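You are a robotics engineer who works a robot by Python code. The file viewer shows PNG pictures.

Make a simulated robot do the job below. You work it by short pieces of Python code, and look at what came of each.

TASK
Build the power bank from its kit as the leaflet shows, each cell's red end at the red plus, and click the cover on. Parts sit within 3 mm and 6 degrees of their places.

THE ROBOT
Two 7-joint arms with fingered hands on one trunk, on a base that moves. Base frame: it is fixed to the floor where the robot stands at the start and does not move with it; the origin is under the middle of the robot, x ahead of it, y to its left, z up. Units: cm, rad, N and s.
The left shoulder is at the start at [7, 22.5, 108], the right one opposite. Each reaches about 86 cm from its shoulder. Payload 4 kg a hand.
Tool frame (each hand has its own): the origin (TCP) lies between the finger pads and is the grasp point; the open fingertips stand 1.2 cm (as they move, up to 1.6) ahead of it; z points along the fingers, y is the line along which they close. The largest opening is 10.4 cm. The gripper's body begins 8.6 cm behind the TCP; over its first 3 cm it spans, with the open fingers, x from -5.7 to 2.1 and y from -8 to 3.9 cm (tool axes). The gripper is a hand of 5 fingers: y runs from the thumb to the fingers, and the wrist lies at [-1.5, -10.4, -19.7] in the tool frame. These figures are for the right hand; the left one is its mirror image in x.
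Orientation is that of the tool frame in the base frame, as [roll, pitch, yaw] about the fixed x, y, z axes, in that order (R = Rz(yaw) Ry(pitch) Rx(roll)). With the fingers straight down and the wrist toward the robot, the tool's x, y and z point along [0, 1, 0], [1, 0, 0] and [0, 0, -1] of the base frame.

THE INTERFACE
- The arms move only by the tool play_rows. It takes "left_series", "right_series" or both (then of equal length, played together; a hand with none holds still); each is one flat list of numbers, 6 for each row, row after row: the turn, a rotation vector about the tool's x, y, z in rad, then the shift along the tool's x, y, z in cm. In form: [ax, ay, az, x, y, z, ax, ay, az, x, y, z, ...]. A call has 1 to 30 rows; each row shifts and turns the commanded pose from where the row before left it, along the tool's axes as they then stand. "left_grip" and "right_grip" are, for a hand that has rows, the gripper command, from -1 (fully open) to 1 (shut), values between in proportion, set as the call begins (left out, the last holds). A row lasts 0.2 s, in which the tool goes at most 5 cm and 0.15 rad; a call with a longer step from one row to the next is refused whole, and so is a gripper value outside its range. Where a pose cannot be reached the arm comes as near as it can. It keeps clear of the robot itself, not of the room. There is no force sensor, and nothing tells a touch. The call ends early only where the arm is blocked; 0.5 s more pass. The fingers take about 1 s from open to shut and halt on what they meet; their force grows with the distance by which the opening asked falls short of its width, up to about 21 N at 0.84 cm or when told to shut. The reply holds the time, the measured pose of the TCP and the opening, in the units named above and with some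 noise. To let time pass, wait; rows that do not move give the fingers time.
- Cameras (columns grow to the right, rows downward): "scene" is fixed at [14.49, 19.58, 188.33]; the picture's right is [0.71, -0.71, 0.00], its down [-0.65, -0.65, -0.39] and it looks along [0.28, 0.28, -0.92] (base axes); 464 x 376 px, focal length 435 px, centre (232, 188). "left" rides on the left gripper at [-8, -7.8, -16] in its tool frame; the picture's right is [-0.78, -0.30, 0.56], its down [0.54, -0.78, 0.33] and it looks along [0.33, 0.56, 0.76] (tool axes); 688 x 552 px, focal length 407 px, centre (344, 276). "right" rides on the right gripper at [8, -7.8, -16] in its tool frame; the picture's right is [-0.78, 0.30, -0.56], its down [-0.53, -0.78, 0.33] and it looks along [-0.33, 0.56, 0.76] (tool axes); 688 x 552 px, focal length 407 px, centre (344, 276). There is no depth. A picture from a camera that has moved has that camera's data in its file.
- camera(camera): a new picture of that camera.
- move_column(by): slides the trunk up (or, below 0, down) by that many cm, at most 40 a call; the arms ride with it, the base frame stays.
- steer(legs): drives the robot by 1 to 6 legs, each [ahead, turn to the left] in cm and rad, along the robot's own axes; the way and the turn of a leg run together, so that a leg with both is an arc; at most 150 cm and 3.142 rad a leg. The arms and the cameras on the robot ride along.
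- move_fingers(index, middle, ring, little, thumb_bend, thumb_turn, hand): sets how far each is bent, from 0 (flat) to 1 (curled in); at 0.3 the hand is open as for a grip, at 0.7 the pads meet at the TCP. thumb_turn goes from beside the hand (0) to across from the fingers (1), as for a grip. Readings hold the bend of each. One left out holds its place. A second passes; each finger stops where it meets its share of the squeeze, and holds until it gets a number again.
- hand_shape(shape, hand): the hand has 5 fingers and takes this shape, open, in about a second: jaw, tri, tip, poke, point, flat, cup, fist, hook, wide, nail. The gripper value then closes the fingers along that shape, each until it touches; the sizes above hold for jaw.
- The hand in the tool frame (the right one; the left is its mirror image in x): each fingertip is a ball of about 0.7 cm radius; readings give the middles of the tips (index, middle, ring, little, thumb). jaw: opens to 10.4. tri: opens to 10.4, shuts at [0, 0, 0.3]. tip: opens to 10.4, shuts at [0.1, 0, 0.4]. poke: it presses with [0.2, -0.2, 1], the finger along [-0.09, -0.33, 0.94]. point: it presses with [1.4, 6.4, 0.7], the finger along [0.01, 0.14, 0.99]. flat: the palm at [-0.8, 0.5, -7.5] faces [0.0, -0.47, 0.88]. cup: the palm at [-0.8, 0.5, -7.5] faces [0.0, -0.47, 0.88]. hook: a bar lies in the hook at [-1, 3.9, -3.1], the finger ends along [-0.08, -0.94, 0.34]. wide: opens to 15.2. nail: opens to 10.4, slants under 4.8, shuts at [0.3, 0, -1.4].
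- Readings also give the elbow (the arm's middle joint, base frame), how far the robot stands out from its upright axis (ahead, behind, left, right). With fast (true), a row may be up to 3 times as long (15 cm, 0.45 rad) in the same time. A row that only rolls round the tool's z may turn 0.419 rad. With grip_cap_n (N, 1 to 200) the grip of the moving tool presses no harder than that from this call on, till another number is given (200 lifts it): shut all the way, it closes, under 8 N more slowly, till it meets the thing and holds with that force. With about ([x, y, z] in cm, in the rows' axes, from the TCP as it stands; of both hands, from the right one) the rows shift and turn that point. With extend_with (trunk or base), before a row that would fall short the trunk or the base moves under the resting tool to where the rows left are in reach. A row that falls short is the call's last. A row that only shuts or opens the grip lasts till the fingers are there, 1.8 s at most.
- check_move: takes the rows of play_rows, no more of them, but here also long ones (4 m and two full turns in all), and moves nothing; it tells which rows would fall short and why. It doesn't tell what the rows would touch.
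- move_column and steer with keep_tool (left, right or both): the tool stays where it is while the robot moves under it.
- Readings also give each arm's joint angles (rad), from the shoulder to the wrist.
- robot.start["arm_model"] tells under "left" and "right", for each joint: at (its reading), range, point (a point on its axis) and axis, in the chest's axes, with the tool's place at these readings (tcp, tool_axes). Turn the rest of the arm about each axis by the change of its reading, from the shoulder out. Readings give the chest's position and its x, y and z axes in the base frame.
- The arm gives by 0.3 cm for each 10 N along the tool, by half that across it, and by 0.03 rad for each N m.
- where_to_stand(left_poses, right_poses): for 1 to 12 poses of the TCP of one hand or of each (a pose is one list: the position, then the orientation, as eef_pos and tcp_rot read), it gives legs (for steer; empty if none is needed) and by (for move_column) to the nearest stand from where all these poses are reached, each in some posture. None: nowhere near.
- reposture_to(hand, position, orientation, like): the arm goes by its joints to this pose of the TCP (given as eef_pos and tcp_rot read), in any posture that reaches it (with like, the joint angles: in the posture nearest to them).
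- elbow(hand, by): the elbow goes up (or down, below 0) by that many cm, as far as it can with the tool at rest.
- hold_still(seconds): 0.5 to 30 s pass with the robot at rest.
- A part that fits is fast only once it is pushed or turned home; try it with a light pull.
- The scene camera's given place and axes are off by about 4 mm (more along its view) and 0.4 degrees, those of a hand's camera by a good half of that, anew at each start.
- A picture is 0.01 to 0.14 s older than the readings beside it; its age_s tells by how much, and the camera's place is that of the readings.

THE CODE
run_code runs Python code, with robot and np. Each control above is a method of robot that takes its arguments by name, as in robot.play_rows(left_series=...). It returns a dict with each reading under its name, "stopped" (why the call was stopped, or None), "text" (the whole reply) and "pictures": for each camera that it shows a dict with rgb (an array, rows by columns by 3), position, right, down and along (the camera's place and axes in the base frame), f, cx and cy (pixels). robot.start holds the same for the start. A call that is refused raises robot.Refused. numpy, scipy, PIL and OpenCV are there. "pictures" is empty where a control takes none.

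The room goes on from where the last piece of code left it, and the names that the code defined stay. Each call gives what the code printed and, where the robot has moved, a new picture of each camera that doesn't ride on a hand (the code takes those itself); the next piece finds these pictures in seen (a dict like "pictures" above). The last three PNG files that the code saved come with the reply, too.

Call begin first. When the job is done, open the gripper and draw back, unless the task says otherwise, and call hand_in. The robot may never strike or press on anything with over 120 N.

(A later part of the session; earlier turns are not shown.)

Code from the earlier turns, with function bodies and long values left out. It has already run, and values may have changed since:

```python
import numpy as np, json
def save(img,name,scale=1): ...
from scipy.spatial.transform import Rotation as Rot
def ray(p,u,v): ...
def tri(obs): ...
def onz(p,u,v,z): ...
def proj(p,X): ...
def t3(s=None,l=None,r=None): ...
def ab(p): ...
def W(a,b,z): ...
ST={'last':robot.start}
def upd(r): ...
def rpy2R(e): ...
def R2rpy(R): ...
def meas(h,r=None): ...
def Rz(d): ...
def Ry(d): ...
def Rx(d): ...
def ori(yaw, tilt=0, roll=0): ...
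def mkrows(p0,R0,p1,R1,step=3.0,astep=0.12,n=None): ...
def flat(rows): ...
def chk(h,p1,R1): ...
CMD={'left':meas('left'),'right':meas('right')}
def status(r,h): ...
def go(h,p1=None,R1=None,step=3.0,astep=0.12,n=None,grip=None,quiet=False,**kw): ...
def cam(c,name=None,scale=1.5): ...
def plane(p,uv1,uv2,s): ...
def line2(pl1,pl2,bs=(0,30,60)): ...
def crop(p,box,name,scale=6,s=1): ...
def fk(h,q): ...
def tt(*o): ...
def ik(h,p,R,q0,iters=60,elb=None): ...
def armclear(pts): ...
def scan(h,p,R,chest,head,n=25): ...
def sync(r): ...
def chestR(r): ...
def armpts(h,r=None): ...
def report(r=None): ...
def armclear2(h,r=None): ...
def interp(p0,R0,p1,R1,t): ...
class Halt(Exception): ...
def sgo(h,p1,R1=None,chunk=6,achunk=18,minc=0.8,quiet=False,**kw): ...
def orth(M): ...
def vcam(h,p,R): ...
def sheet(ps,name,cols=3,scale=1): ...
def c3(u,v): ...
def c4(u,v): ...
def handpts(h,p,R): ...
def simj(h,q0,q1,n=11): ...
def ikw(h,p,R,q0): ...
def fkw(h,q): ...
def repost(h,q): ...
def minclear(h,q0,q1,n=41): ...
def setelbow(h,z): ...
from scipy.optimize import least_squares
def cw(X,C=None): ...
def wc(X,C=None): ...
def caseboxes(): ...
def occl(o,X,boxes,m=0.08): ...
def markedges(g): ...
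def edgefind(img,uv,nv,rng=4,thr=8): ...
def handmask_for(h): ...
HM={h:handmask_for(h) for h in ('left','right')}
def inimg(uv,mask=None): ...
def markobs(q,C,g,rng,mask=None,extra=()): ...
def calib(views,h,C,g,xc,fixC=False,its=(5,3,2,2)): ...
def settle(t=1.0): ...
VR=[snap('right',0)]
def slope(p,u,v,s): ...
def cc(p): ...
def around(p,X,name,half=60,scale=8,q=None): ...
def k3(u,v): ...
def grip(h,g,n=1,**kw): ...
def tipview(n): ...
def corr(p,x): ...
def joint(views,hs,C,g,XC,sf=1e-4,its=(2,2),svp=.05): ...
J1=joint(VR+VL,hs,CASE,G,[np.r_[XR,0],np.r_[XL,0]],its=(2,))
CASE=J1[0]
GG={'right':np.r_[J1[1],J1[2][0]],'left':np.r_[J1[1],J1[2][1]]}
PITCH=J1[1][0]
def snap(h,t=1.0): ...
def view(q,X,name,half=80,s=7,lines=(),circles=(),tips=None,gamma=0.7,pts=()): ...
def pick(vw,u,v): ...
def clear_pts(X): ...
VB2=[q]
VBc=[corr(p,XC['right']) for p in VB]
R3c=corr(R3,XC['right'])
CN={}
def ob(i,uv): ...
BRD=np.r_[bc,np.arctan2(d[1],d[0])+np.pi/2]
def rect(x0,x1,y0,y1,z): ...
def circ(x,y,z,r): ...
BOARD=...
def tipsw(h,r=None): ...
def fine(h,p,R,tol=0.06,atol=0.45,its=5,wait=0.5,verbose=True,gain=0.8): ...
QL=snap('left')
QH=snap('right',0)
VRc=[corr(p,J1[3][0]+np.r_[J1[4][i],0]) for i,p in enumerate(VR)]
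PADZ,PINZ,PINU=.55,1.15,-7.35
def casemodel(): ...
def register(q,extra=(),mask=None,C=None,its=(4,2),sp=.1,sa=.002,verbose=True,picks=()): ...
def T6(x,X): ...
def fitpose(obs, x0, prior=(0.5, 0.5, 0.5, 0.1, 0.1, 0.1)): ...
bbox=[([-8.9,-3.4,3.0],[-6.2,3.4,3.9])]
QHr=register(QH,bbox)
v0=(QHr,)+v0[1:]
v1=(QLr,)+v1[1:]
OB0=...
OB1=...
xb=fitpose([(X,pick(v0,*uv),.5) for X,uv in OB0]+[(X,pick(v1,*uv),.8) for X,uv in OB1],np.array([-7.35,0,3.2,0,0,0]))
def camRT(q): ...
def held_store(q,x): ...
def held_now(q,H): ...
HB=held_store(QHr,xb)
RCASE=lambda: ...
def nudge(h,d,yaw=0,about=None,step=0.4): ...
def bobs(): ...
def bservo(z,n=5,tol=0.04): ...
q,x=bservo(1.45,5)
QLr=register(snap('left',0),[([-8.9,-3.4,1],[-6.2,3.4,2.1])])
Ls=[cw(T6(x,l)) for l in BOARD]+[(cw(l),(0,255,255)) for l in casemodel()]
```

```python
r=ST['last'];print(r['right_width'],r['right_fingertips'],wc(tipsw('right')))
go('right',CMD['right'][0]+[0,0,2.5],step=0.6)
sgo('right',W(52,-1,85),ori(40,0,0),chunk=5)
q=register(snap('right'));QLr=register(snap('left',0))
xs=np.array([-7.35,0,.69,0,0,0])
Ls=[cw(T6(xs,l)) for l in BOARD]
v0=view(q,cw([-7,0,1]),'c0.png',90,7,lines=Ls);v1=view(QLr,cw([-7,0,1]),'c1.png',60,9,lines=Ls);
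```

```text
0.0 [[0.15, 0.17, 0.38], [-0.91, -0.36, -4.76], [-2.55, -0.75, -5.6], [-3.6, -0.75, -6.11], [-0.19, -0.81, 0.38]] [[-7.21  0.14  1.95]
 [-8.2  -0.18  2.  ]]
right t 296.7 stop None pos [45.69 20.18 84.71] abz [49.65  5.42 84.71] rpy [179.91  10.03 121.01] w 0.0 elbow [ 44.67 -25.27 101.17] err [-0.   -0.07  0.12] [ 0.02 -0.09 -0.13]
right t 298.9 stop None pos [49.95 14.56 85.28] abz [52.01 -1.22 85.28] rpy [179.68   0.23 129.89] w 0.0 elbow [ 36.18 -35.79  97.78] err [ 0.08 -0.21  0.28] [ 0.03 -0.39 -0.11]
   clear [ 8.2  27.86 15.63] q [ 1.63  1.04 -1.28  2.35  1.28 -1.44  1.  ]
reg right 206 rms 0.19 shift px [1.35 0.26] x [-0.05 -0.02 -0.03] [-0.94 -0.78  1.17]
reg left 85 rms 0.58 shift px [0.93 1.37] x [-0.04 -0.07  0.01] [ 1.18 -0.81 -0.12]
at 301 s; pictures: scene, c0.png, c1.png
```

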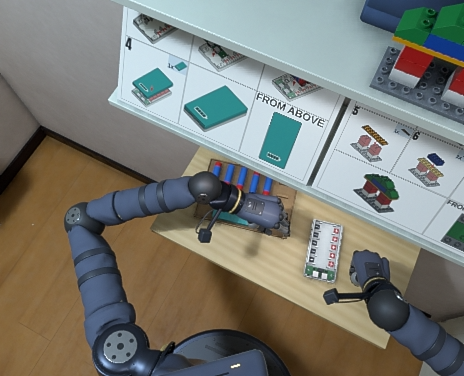

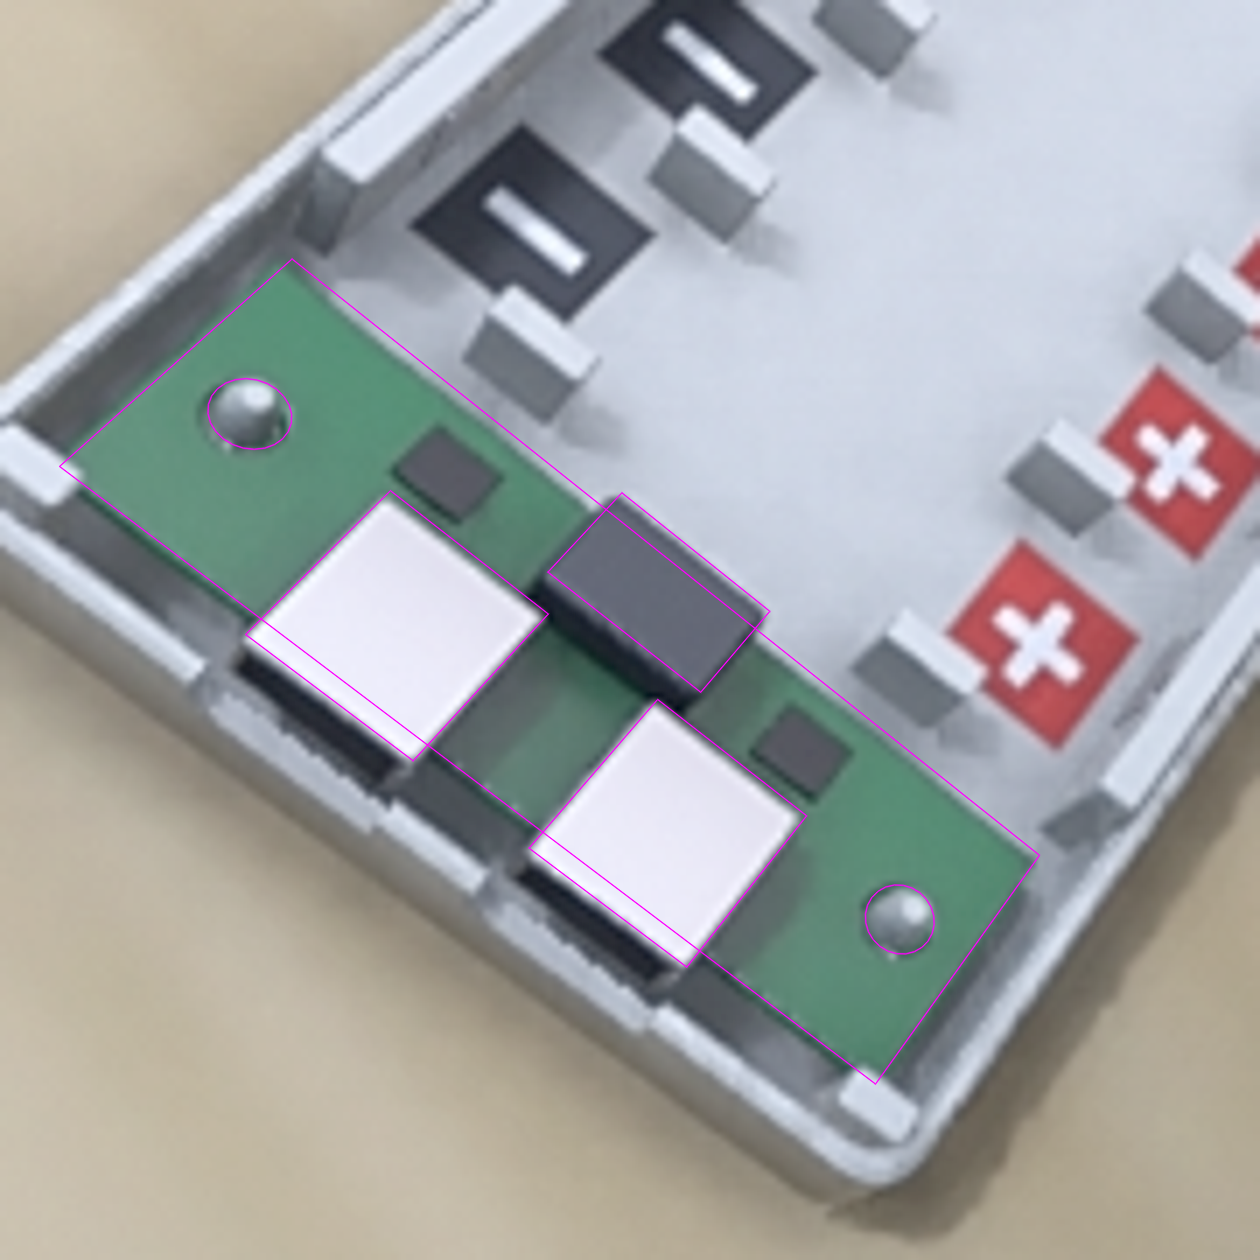

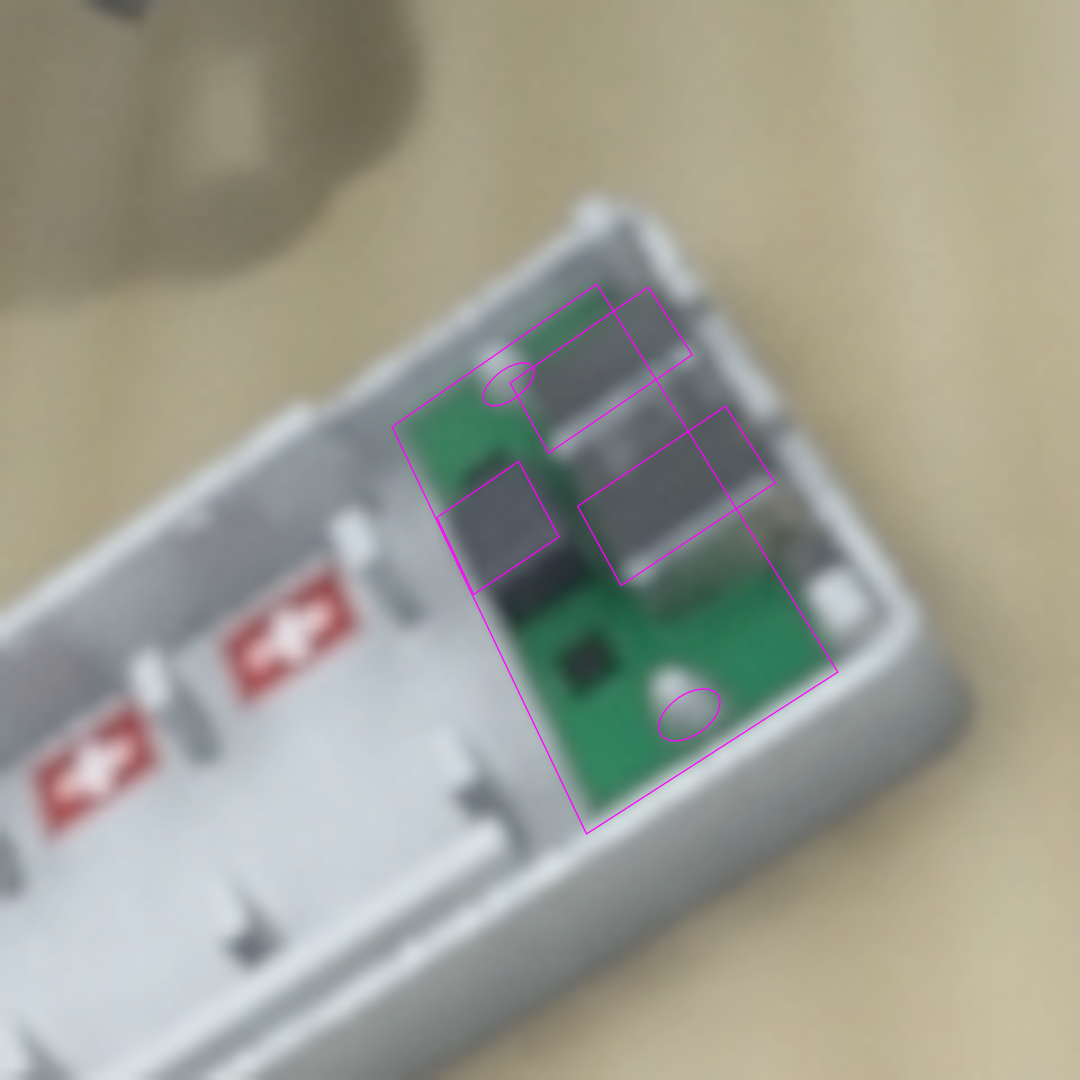

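```python
r=upd(robot.hand_shape(shape='poke',hand='right'));print(r['right_fingertips'],r['right_width'])
RK=ori(50,10)
def tipoff(h): return np.array(ST['last'][h+'_fingertips'][0])
def press(h,X,R,depth=0.45,hover=1.2,r_=0.68,log=True):
    # X: world point on the surface to press
    off=tipoff(h);P0=X+[0,0,r_]-R@off
    sgo(h,P0+[0,0,hover],R,chunk=5,quiet=True,minc=0.3);fine(h,P0+[0,0,0.5],R,its=2,tol=.09,verbose=False)
    out=[]
    for dz in np.r_[0.1,np.arange(-0.15,-depth-0.01,-0.15)]:
        go(h,P0+[0,0,dz],R,quiet=True,step=.4);r=settle(.5);t=wc(tipsw(h)[0]);out.append((round(dz,2),*(t-[0,0,r_]).round(2).tolist(),round(meas(h)[0][2]-P0[2]-dz,2)))
    if log: print(*out,sep='\n')
    go(h,P0+[0,0,hover],R,quiet=True,step=.6)
P0=cw([-7.9,1.3,1.32+.68])-RK@tipoff('right')
print(ab(P0),(P0+np.array(r['right_fingertips'])@RK.T)[:,2],chk('right',P0+[0,0,1.5],RK))
```

```text
[[0.23, 0.56, 0.51], [-0.89, -0.36, -4.39], [-2.46, -0.72, -4.8], [-3.91, -0.78, -5.66], [1.09, 0.06, -3.85]] 0.0
[48.55  6.23 82.75] [82.35 87.01 87.36 88.19 86.56] every row is in reach
right fingertips at the last pose, as now bent (base frame): [[44.5, 21.4, 83.8], [44.3, 19.4, 88.4], [45.2, 18.0, 88.9], [46.1, 16.9, 89.6], [43.0, 21.0, 88.0]]
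at 304 s; pictures: scene
```

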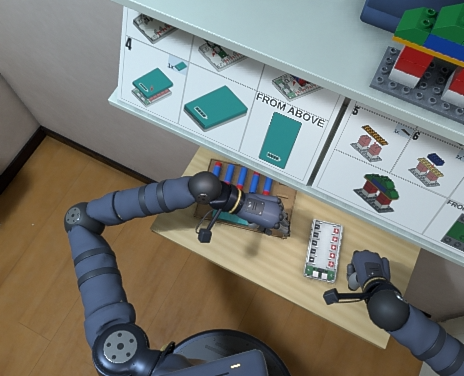

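```python
r=settle(1);print(r['right_fingertips'])
sgo('right',CMD['right'][0]+[0,0,0.1],RK,quiet=True)
press('right',cw([-7.75,-1.35,1.32]),RK,depth=0.6)
press('right',cw([-7.75,1.35,1.32]),RK,depth=0.6)
q=snap('right');q=register(q)
view(q,cw([-7,0,1]),'c0.png',90,6,lines=Ls,tips='right');
```

```text
[[0.3, 0.12, 0.29], [-0.97, -0.32, -4.66], [-2.43, -0.68, -5.52], [-3.73, -0.85, -6.19], [0.6, -0.23, -4.13]]
(np.float64(0.1), -7.58, -1.39, 1.42, np.float64(-0.0))
(np.float64(-0.15), -7.98, -1.5, 1.27, np.float64(0.05))
(np.float64(-0.3), -7.71, -1.43, 1.24, np.float64(0.21))
(np.float64(-0.45), -7.79, -1.32, 1.06, np.float64(0.18))
(np.float64(-0.6), -7.79, -1.43, 0.88, np.float64(0.24))
(np.float64(0.1), -7.76, 1.26, 1.46, np.float64(-0.0))
(np.float64(-0.15), -7.79, 1.33, 1.35, np.float64(0.14))
(np.float64(-0.3), -7.76, 1.35, 1.32, np.float64(0.26))
(np.float64(-0.45), -7.87, 1.34, 1.3, np.float64(0.4))
(np.float64(-0.6), -7.88, 1.34, 1.29, np.float64(0.54))
reg right 46 rms 0.3 shift px [-0.33 -0.48] x [ 0.01  0.02 -0.01] [-0.27  0.26  0.3 ]
at 329 s; pictures: scene, c0.png
```

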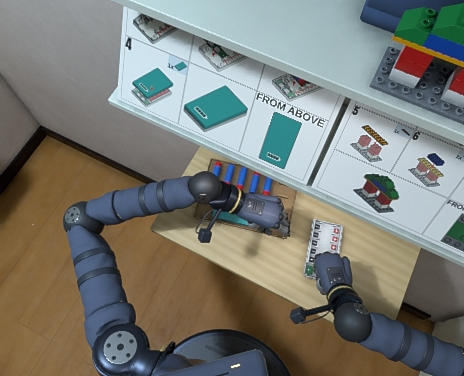

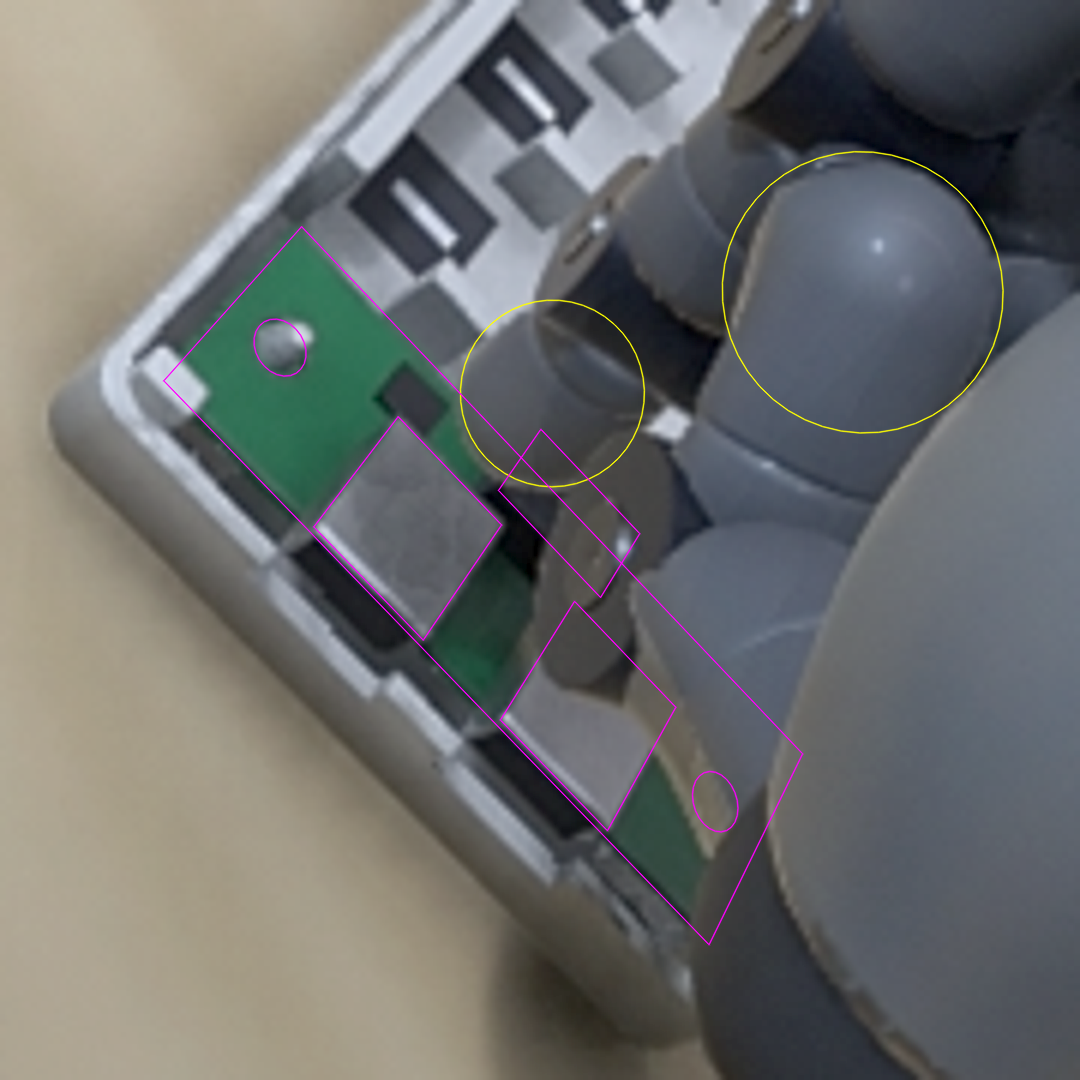

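```python
print(ST['last']['right_fingertips'])
press('right',cw([-7.85,-1.25,1.32]),RK,depth=0.6)
sgo('right',CMD['right'][0]+[0,0,1],quiet=True)
sgo('right',W(52,-1,85),ori(40,0,0),chunk=5)
q=register(snap('right'));QLr=register(snap('left',0))
v0=view(q,cw([-7,0,1]),'c0.png',90,7,lines=Ls);v1=view(QLr,cw([-7,0,1]),'c1.png',60,9,lines=Ls);
```

```text
[[0.23, 0.17, 0.27], [-0.97, -0.32, -4.66], [-2.43, -0.68, -5.52], [-3.73, -0.85, -6.19], [0.62, -0.32, -4.09]]
(np.float64(0.1), -7.86, -1.15, 1.34, np.float64(-0.08))
(np.float64(-0.15), -7.9, -1.23, 1.23, np.float64(0.06))
(np.float64(-0.3), -8.15, -1.26, 1.31, np.float64(0.26))
(np.float64(-0.45), -8.17, -1.29, 1.14, np.float64(0.33))
(np.float64(-0.6), -8.13, -1.39, 1.02, np.float64(0.42))
right t 340.8 stop None pos [49.74 14.77 85.  ] abz [51.88 -0.96 85.  ] rpy [179.79  -0.06 130.06] w 0.0 elbow [ 36.02 -35.87  97.94] err [-0.13 -0.    0.  ] [ 0.18 -0.12  0.06]
   clear [ 7.98 27.45 15.64] q [ 1.66  1.04 -1.32  2.34  1.28 -1.41  1.  ]
reg right 204 rms 0.19 shift px [-1.69 -0.93] x [ 0.08  0.04 -0.01] [-0.8   0.59  0.44]
reg left 85 rms 0.58 shift px [1.06 1.35] x [-0.05 -0.07  0.02] [ 1.17 -0.9  -0.09]
at 342 s; pictures: scene, c0.png, c1.png
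```

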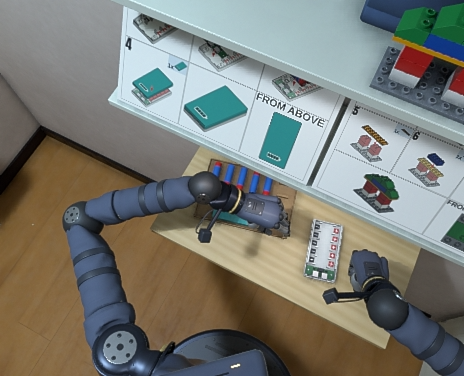

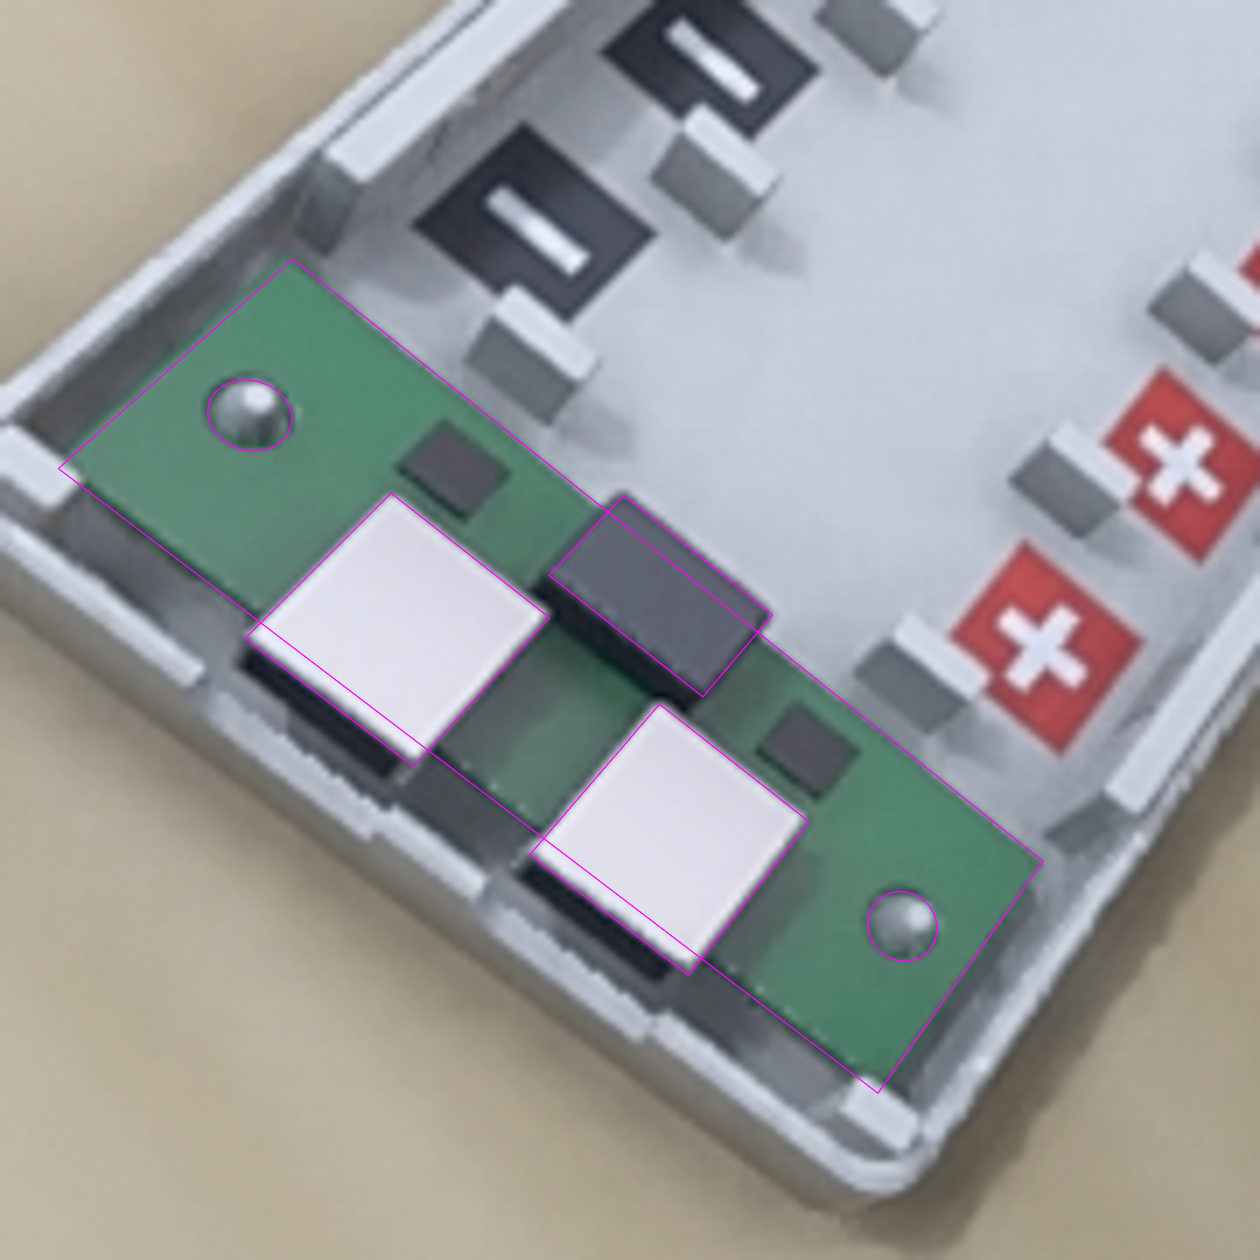

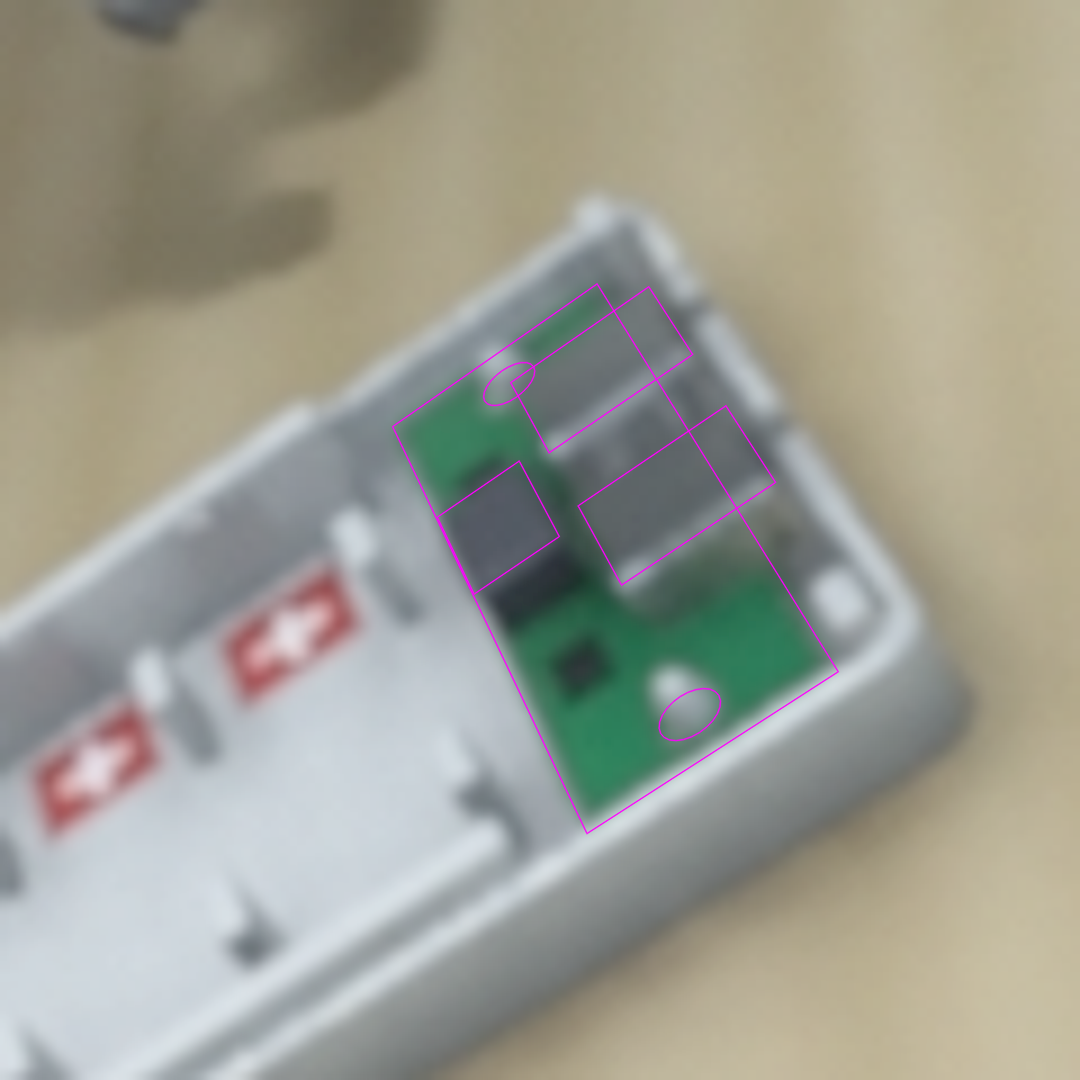

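```python
O0=[([1.1,3.36,0],(296,256)),([1.1,-3.36,0],(1045,860)),([-.1,1.75,.63],(394,492)),([-1.49,1.75,.63],(247,633)),([-.1,.46,.63],(551,614)),([-1.49,.46,.63],(414,762)),([-.1,-.46,.63],(661,704)),([-.1,-1.75,.63],(809,820)),([-1.49,-.46,.63],(533,852)),([-1.49,-1.75,.63],(690,970))]
O1=[([-.1,1.75,.63],(622,582)),([1.1,-3.36,0],(392,428)),([-1.49,1.75,.63],(772,483))]
xb=fitpose([(X,pick(v0,*uv),.5) for X,uv in O0]+[(X,pick(v1,*uv),.8) for X,uv in O1],xs)
# cells: silhouette fit
def cellpts(x,q,L_,r_):
    # x: centre(3), heading of the red end, pitch ; returns edge points, outward 3D normals, kind
    ax=np.array([np.cos(x[3])*np.cos(x[4]),np.sin(x[3])*np.cos(x[4]),np.sin(x[4])]);c=x[:3]
    d=q['position']-c;dp=d-ax*(d@ax);D=np.linalg.norm(dp);e1=dp/D;e2=np.cross(ax,e1)
    ca=r_/D;sa=np.sqrt(1-ca*ca);P_=[];T=[];K=[]
    for s in (1,-1):
        n=ca*e1+s*sa*e2
        for t in np.linspace(-L_/2+.4,L_/2-.4,12):
            P_.append(c+ax*t+n*r_);T.append(n);K.append(0)
    for s in (1,-1):
        facing=(d-ax*s*L_/2)@ax*s>0
        for a in np.linspace(-1.0,1.0,9):
            n=np.cos(a)*e1*(-1 if facing else 1)+np.sin(a)*e2
            P_.append(c+ax*s*(L_/2-.03)+n*(r_-.03));T.append(ax*s+n*.5);K.append(1)
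    return np.array(P_),np.array(T),np.array(K),ax
def cellimg(q):
    f=q['rgb'].astype(float);s=f.sum(2)+30
    blue=(f[...,2]-f[...,1])/s;red=(f[...,0]-f[...,1])/s-.08
    return np.clip(np.maximum(blue,red)+.03,0,.17)*1000
vv=[VBc[0],VBc[1],VBc[2],R3c,VB2[0]]
save(np.clip(np.hstack([cellimg(q)[:300,:480] for q in vv[:3]])*1.5,0,255).astype(np.uint8),'c0.png')
```

```text
pose [-7.34  0.    0.7 ] [ 0.01  0.25 -0.15] sd [0.02 0.01 0.04] [0.51 0.72 0.24] res [-0.2  0.1 -0.3  0.1 -0.2 -0.6  0.1  0.4  0.2  0.2  0.3  0.2  0.1 -0.7  0.5 -0.1 -0.5 -0.2 -0.1  0.6 -0.5  0.5 -0.1 -0.2  0.  -0. ]
at 342 s; pictures: c0.png
```

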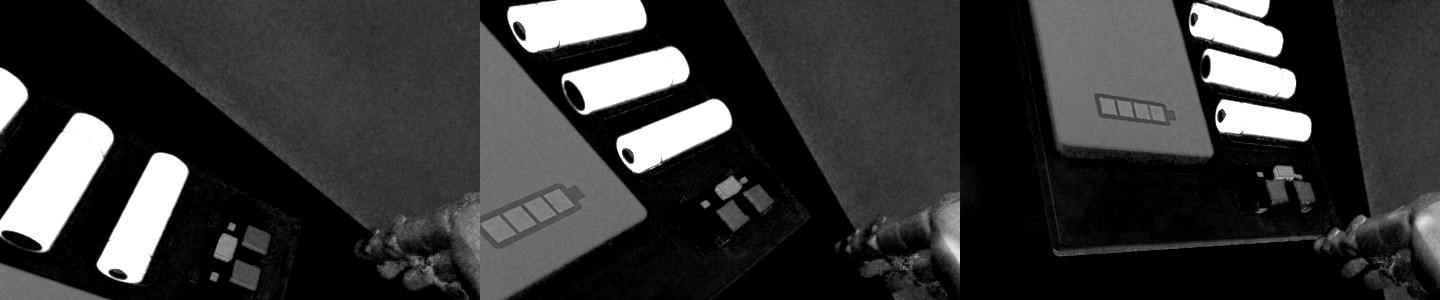

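```python
def cellimg(q):
    f=q['rgb'].astype(float)
    return np.maximum(np.maximum(f[...,2]-f[...,1],f[...,0]-f[...,1]-25),0)
def cellobs(q,x,L_,r_,rng,mask=None,img=None,others=()):
    P_,T,K,ax=cellpts(x,q,L_,r_);uv=proj(q,P_)
    # image normal: perpendicular to the local outline
    nv=np.zeros_like(uv)
    for sl in (slice(0,12),slice(12,24),slice(24,33),slice(33,42)):
        t=np.gradient(uv[sl],axis=0);n=np.c_[t[:,1],-t[:,0]];nv[sl]=n/np.linalg.norm(n,axis=1)[:,None]
    nv*=np.sign(((proj(q,x[:3])-uv)*nv).sum(1))[:,None]
    e,ok=edgefind(cellimg(q) if img is None else img,uv,nv,rng,7)
    ok&=inimg(uv,mask)
    for xo in others:
        a=np.array([np.cos(xo[3]),np.sin(xo[3]),0]);S_=xo[:3]+np.outer(np.linspace(-L_/2+.3,L_/2-.3,15),a)
        d=P_-q['position'];d/=np.linalg.norm(d,axis=1)[:,None];w=S_-q['position']
        dist=np.linalg.norm(np.cross(d[:,None,:],w[None]),axis=2).min(1);ok&=dist>r_+.12
    return np.where(ok)[0],e[ok],nv[ok]
def fitcells(views,X0,L_=6.5,r_=.92,free=False,its=(6,3,2),prior=(.5,.5,.3,.1,.02),masks=None,fixed=(),verbose=True):
    X=np.array(X0,float);X0=X.copy();n=len(X);imgs=[cellimg(q) for q in views]
    for rng in its:
        obs=[[cellobs(q,X[k],L_,r_,rng,None if masks is None else masks[j],imgs[j],[X[m] for m in range(n) if m!=k]+list(fixed)) for k in range(n)] for j,q in enumerate(views)]
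        def res(z):
            XX=z[:5*n].reshape(n,5);l,rr_=(z[-2],z[-1]) if free else (L_,r_);out=[]
            for j,q in enumerate(views):
                for k in range(n):
                    idx,e,nv=obs[j][k]
                    if len(idx): 
                        rr=((proj(q,cellpts(XX[k],q,l,rr_)[0][idx])-e)*nv).sum(1)/.8;out.append(np.sign(rr)*np.sqrt(np.log1p(rr**2)))
            return np.concatenate(out+[((XX-X0)/prior).ravel()])
        s=least_squares(res,np.r_[X.ravel(),[L_,r_] if free else []],max_nfev=12);X=s.x[:5*n].reshape(n,5)
        if free: L_,r_=s.x[-2:]
    sd=np.sqrt(np.diag(np.linalg.inv(s.jac.T@s.jac)))[:5*n].reshape(n,5)
    if verbose: print('L,r',L_,r_,'n',[[len(o[0]) for o in ob_] for ob_ in obs],'rms',np.sqrt(np.mean(s.fun**2)).round(2),'sd',sd.max(0))
    return X,L_,r_
TY=BRD[3]-np.pi/2;tax=np.array([np.cos(TY),np.sin(TY),0])
RED={1:0,2:np.pi,3:np.pi,4:0,5:np.pi}
X0=[np.r_[CN[k]+tax*3.25,TY+RED[k],0] for k in range(1,6)]
vv=[VBc[0],VBc[1],VBc[2],R3c,VB2[0],VRc[4],VRc[0]]
CX,CLEN,CRAD=fitcells(vv,X0,free=True,masks=[HM['right']]*len(vv))
for k in range(5): print(k+1,ab(CX[k,:3]),wc(CX[k,:3],BRD),np.degrees(CX[k,3:]))
def celllines(x,q):
    P_=cellpts(x,q,CLEN,CRAD)[0];return [P_[:12],P_[12:24],P_[24:33],P_[33:]]
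COV0=None
view(R3c,CX[2,:3],'c0.png',110,5,lines=sum([celllines(x,R3c) for x in CX],[]))
view(VBc[0],CX[4,:3]-tax*2,'c1.png',110,5,lines=sum([celllines(x,VBc[0]) for x in CX],[]));
```

```text
L,r 6.3818526480050695 0.9125117972125515 n [[0, 0, 6, 31, 33], [0, 0, 8, 17, 24], [0, 4, 18, 21, 24], [37, 38, 40, 37, 41], [20, 11, 0, 7, 3], [0, 0, 0, 0, 20], [19, 8, 8, 11, 14]] rms 0.67 sd [0.02 0.04 0.04 0.01 0.01]
1 [61.34 41.19 81.46] [18.72  0.17  0.17] [31.45 -0.59]
2 [62.34 37.75 81.43] [15.14 -0.02  0.14] [211.69   0.37]
3 [63.02 34.16 81.59] [11.49  0.16  0.3 ] [211.99   0.97]
4 [63.91 30.88 81.42] [8.09 0.05 0.13] [31.09 -0.41]
5 [64.88 27.4  81.38] [ 4.48 -0.1   0.09] [211.15   0.47]
at 342 s; pictures: c0.png, c1.png
```

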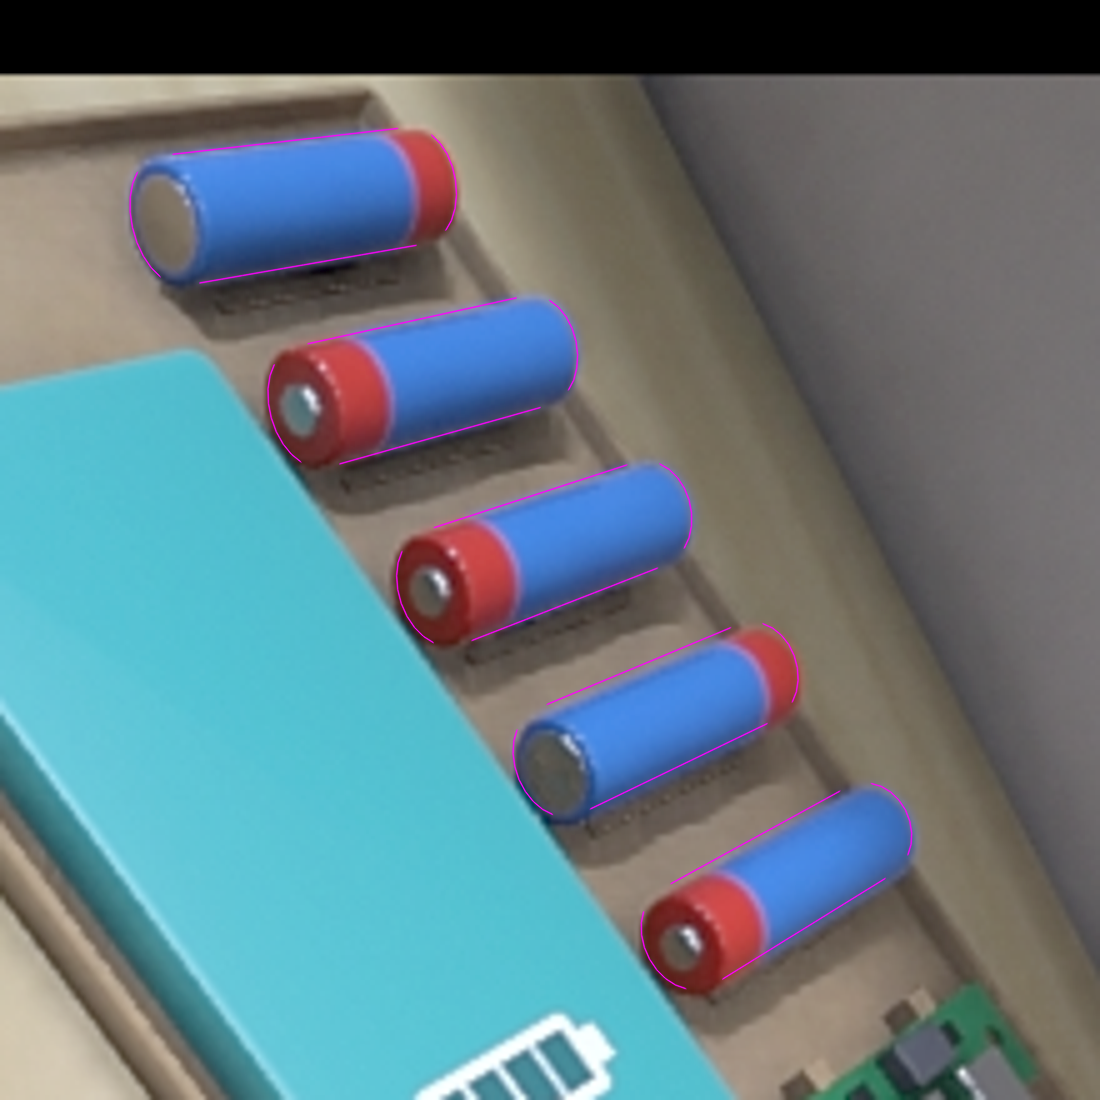

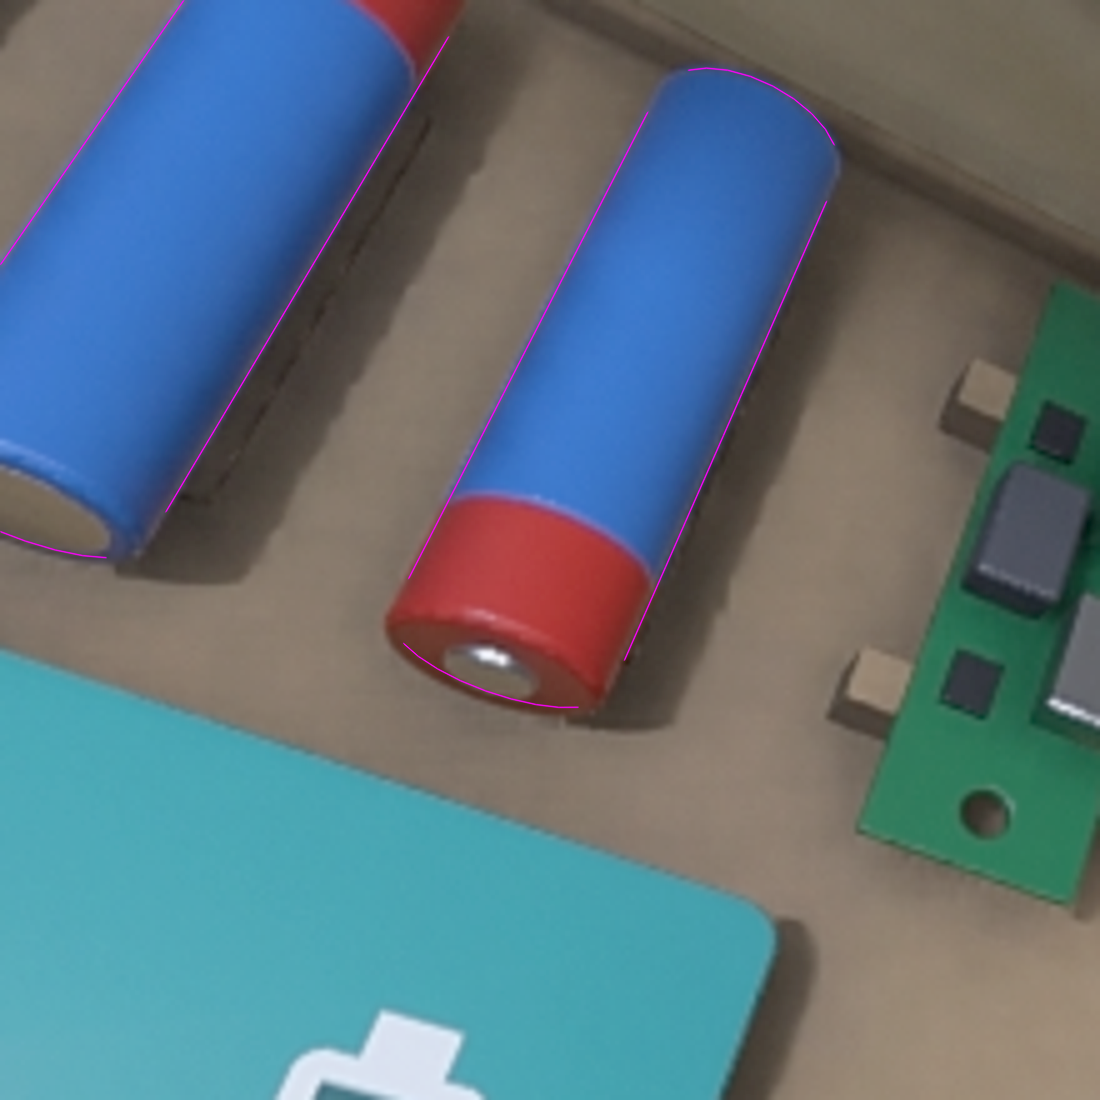

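```python
cvc=W(53.5,31,81.5)
va=view(R3c,cvc,'c0.png',125,5);vb=view(VB2[0],cvc,'c1.png',135,5);vc_=view(VBc[2],W(56,26,81.5),'c2.png',100,6)
```

```text
at 342 s; pictures: c0.png, c1.png, c2.png
```

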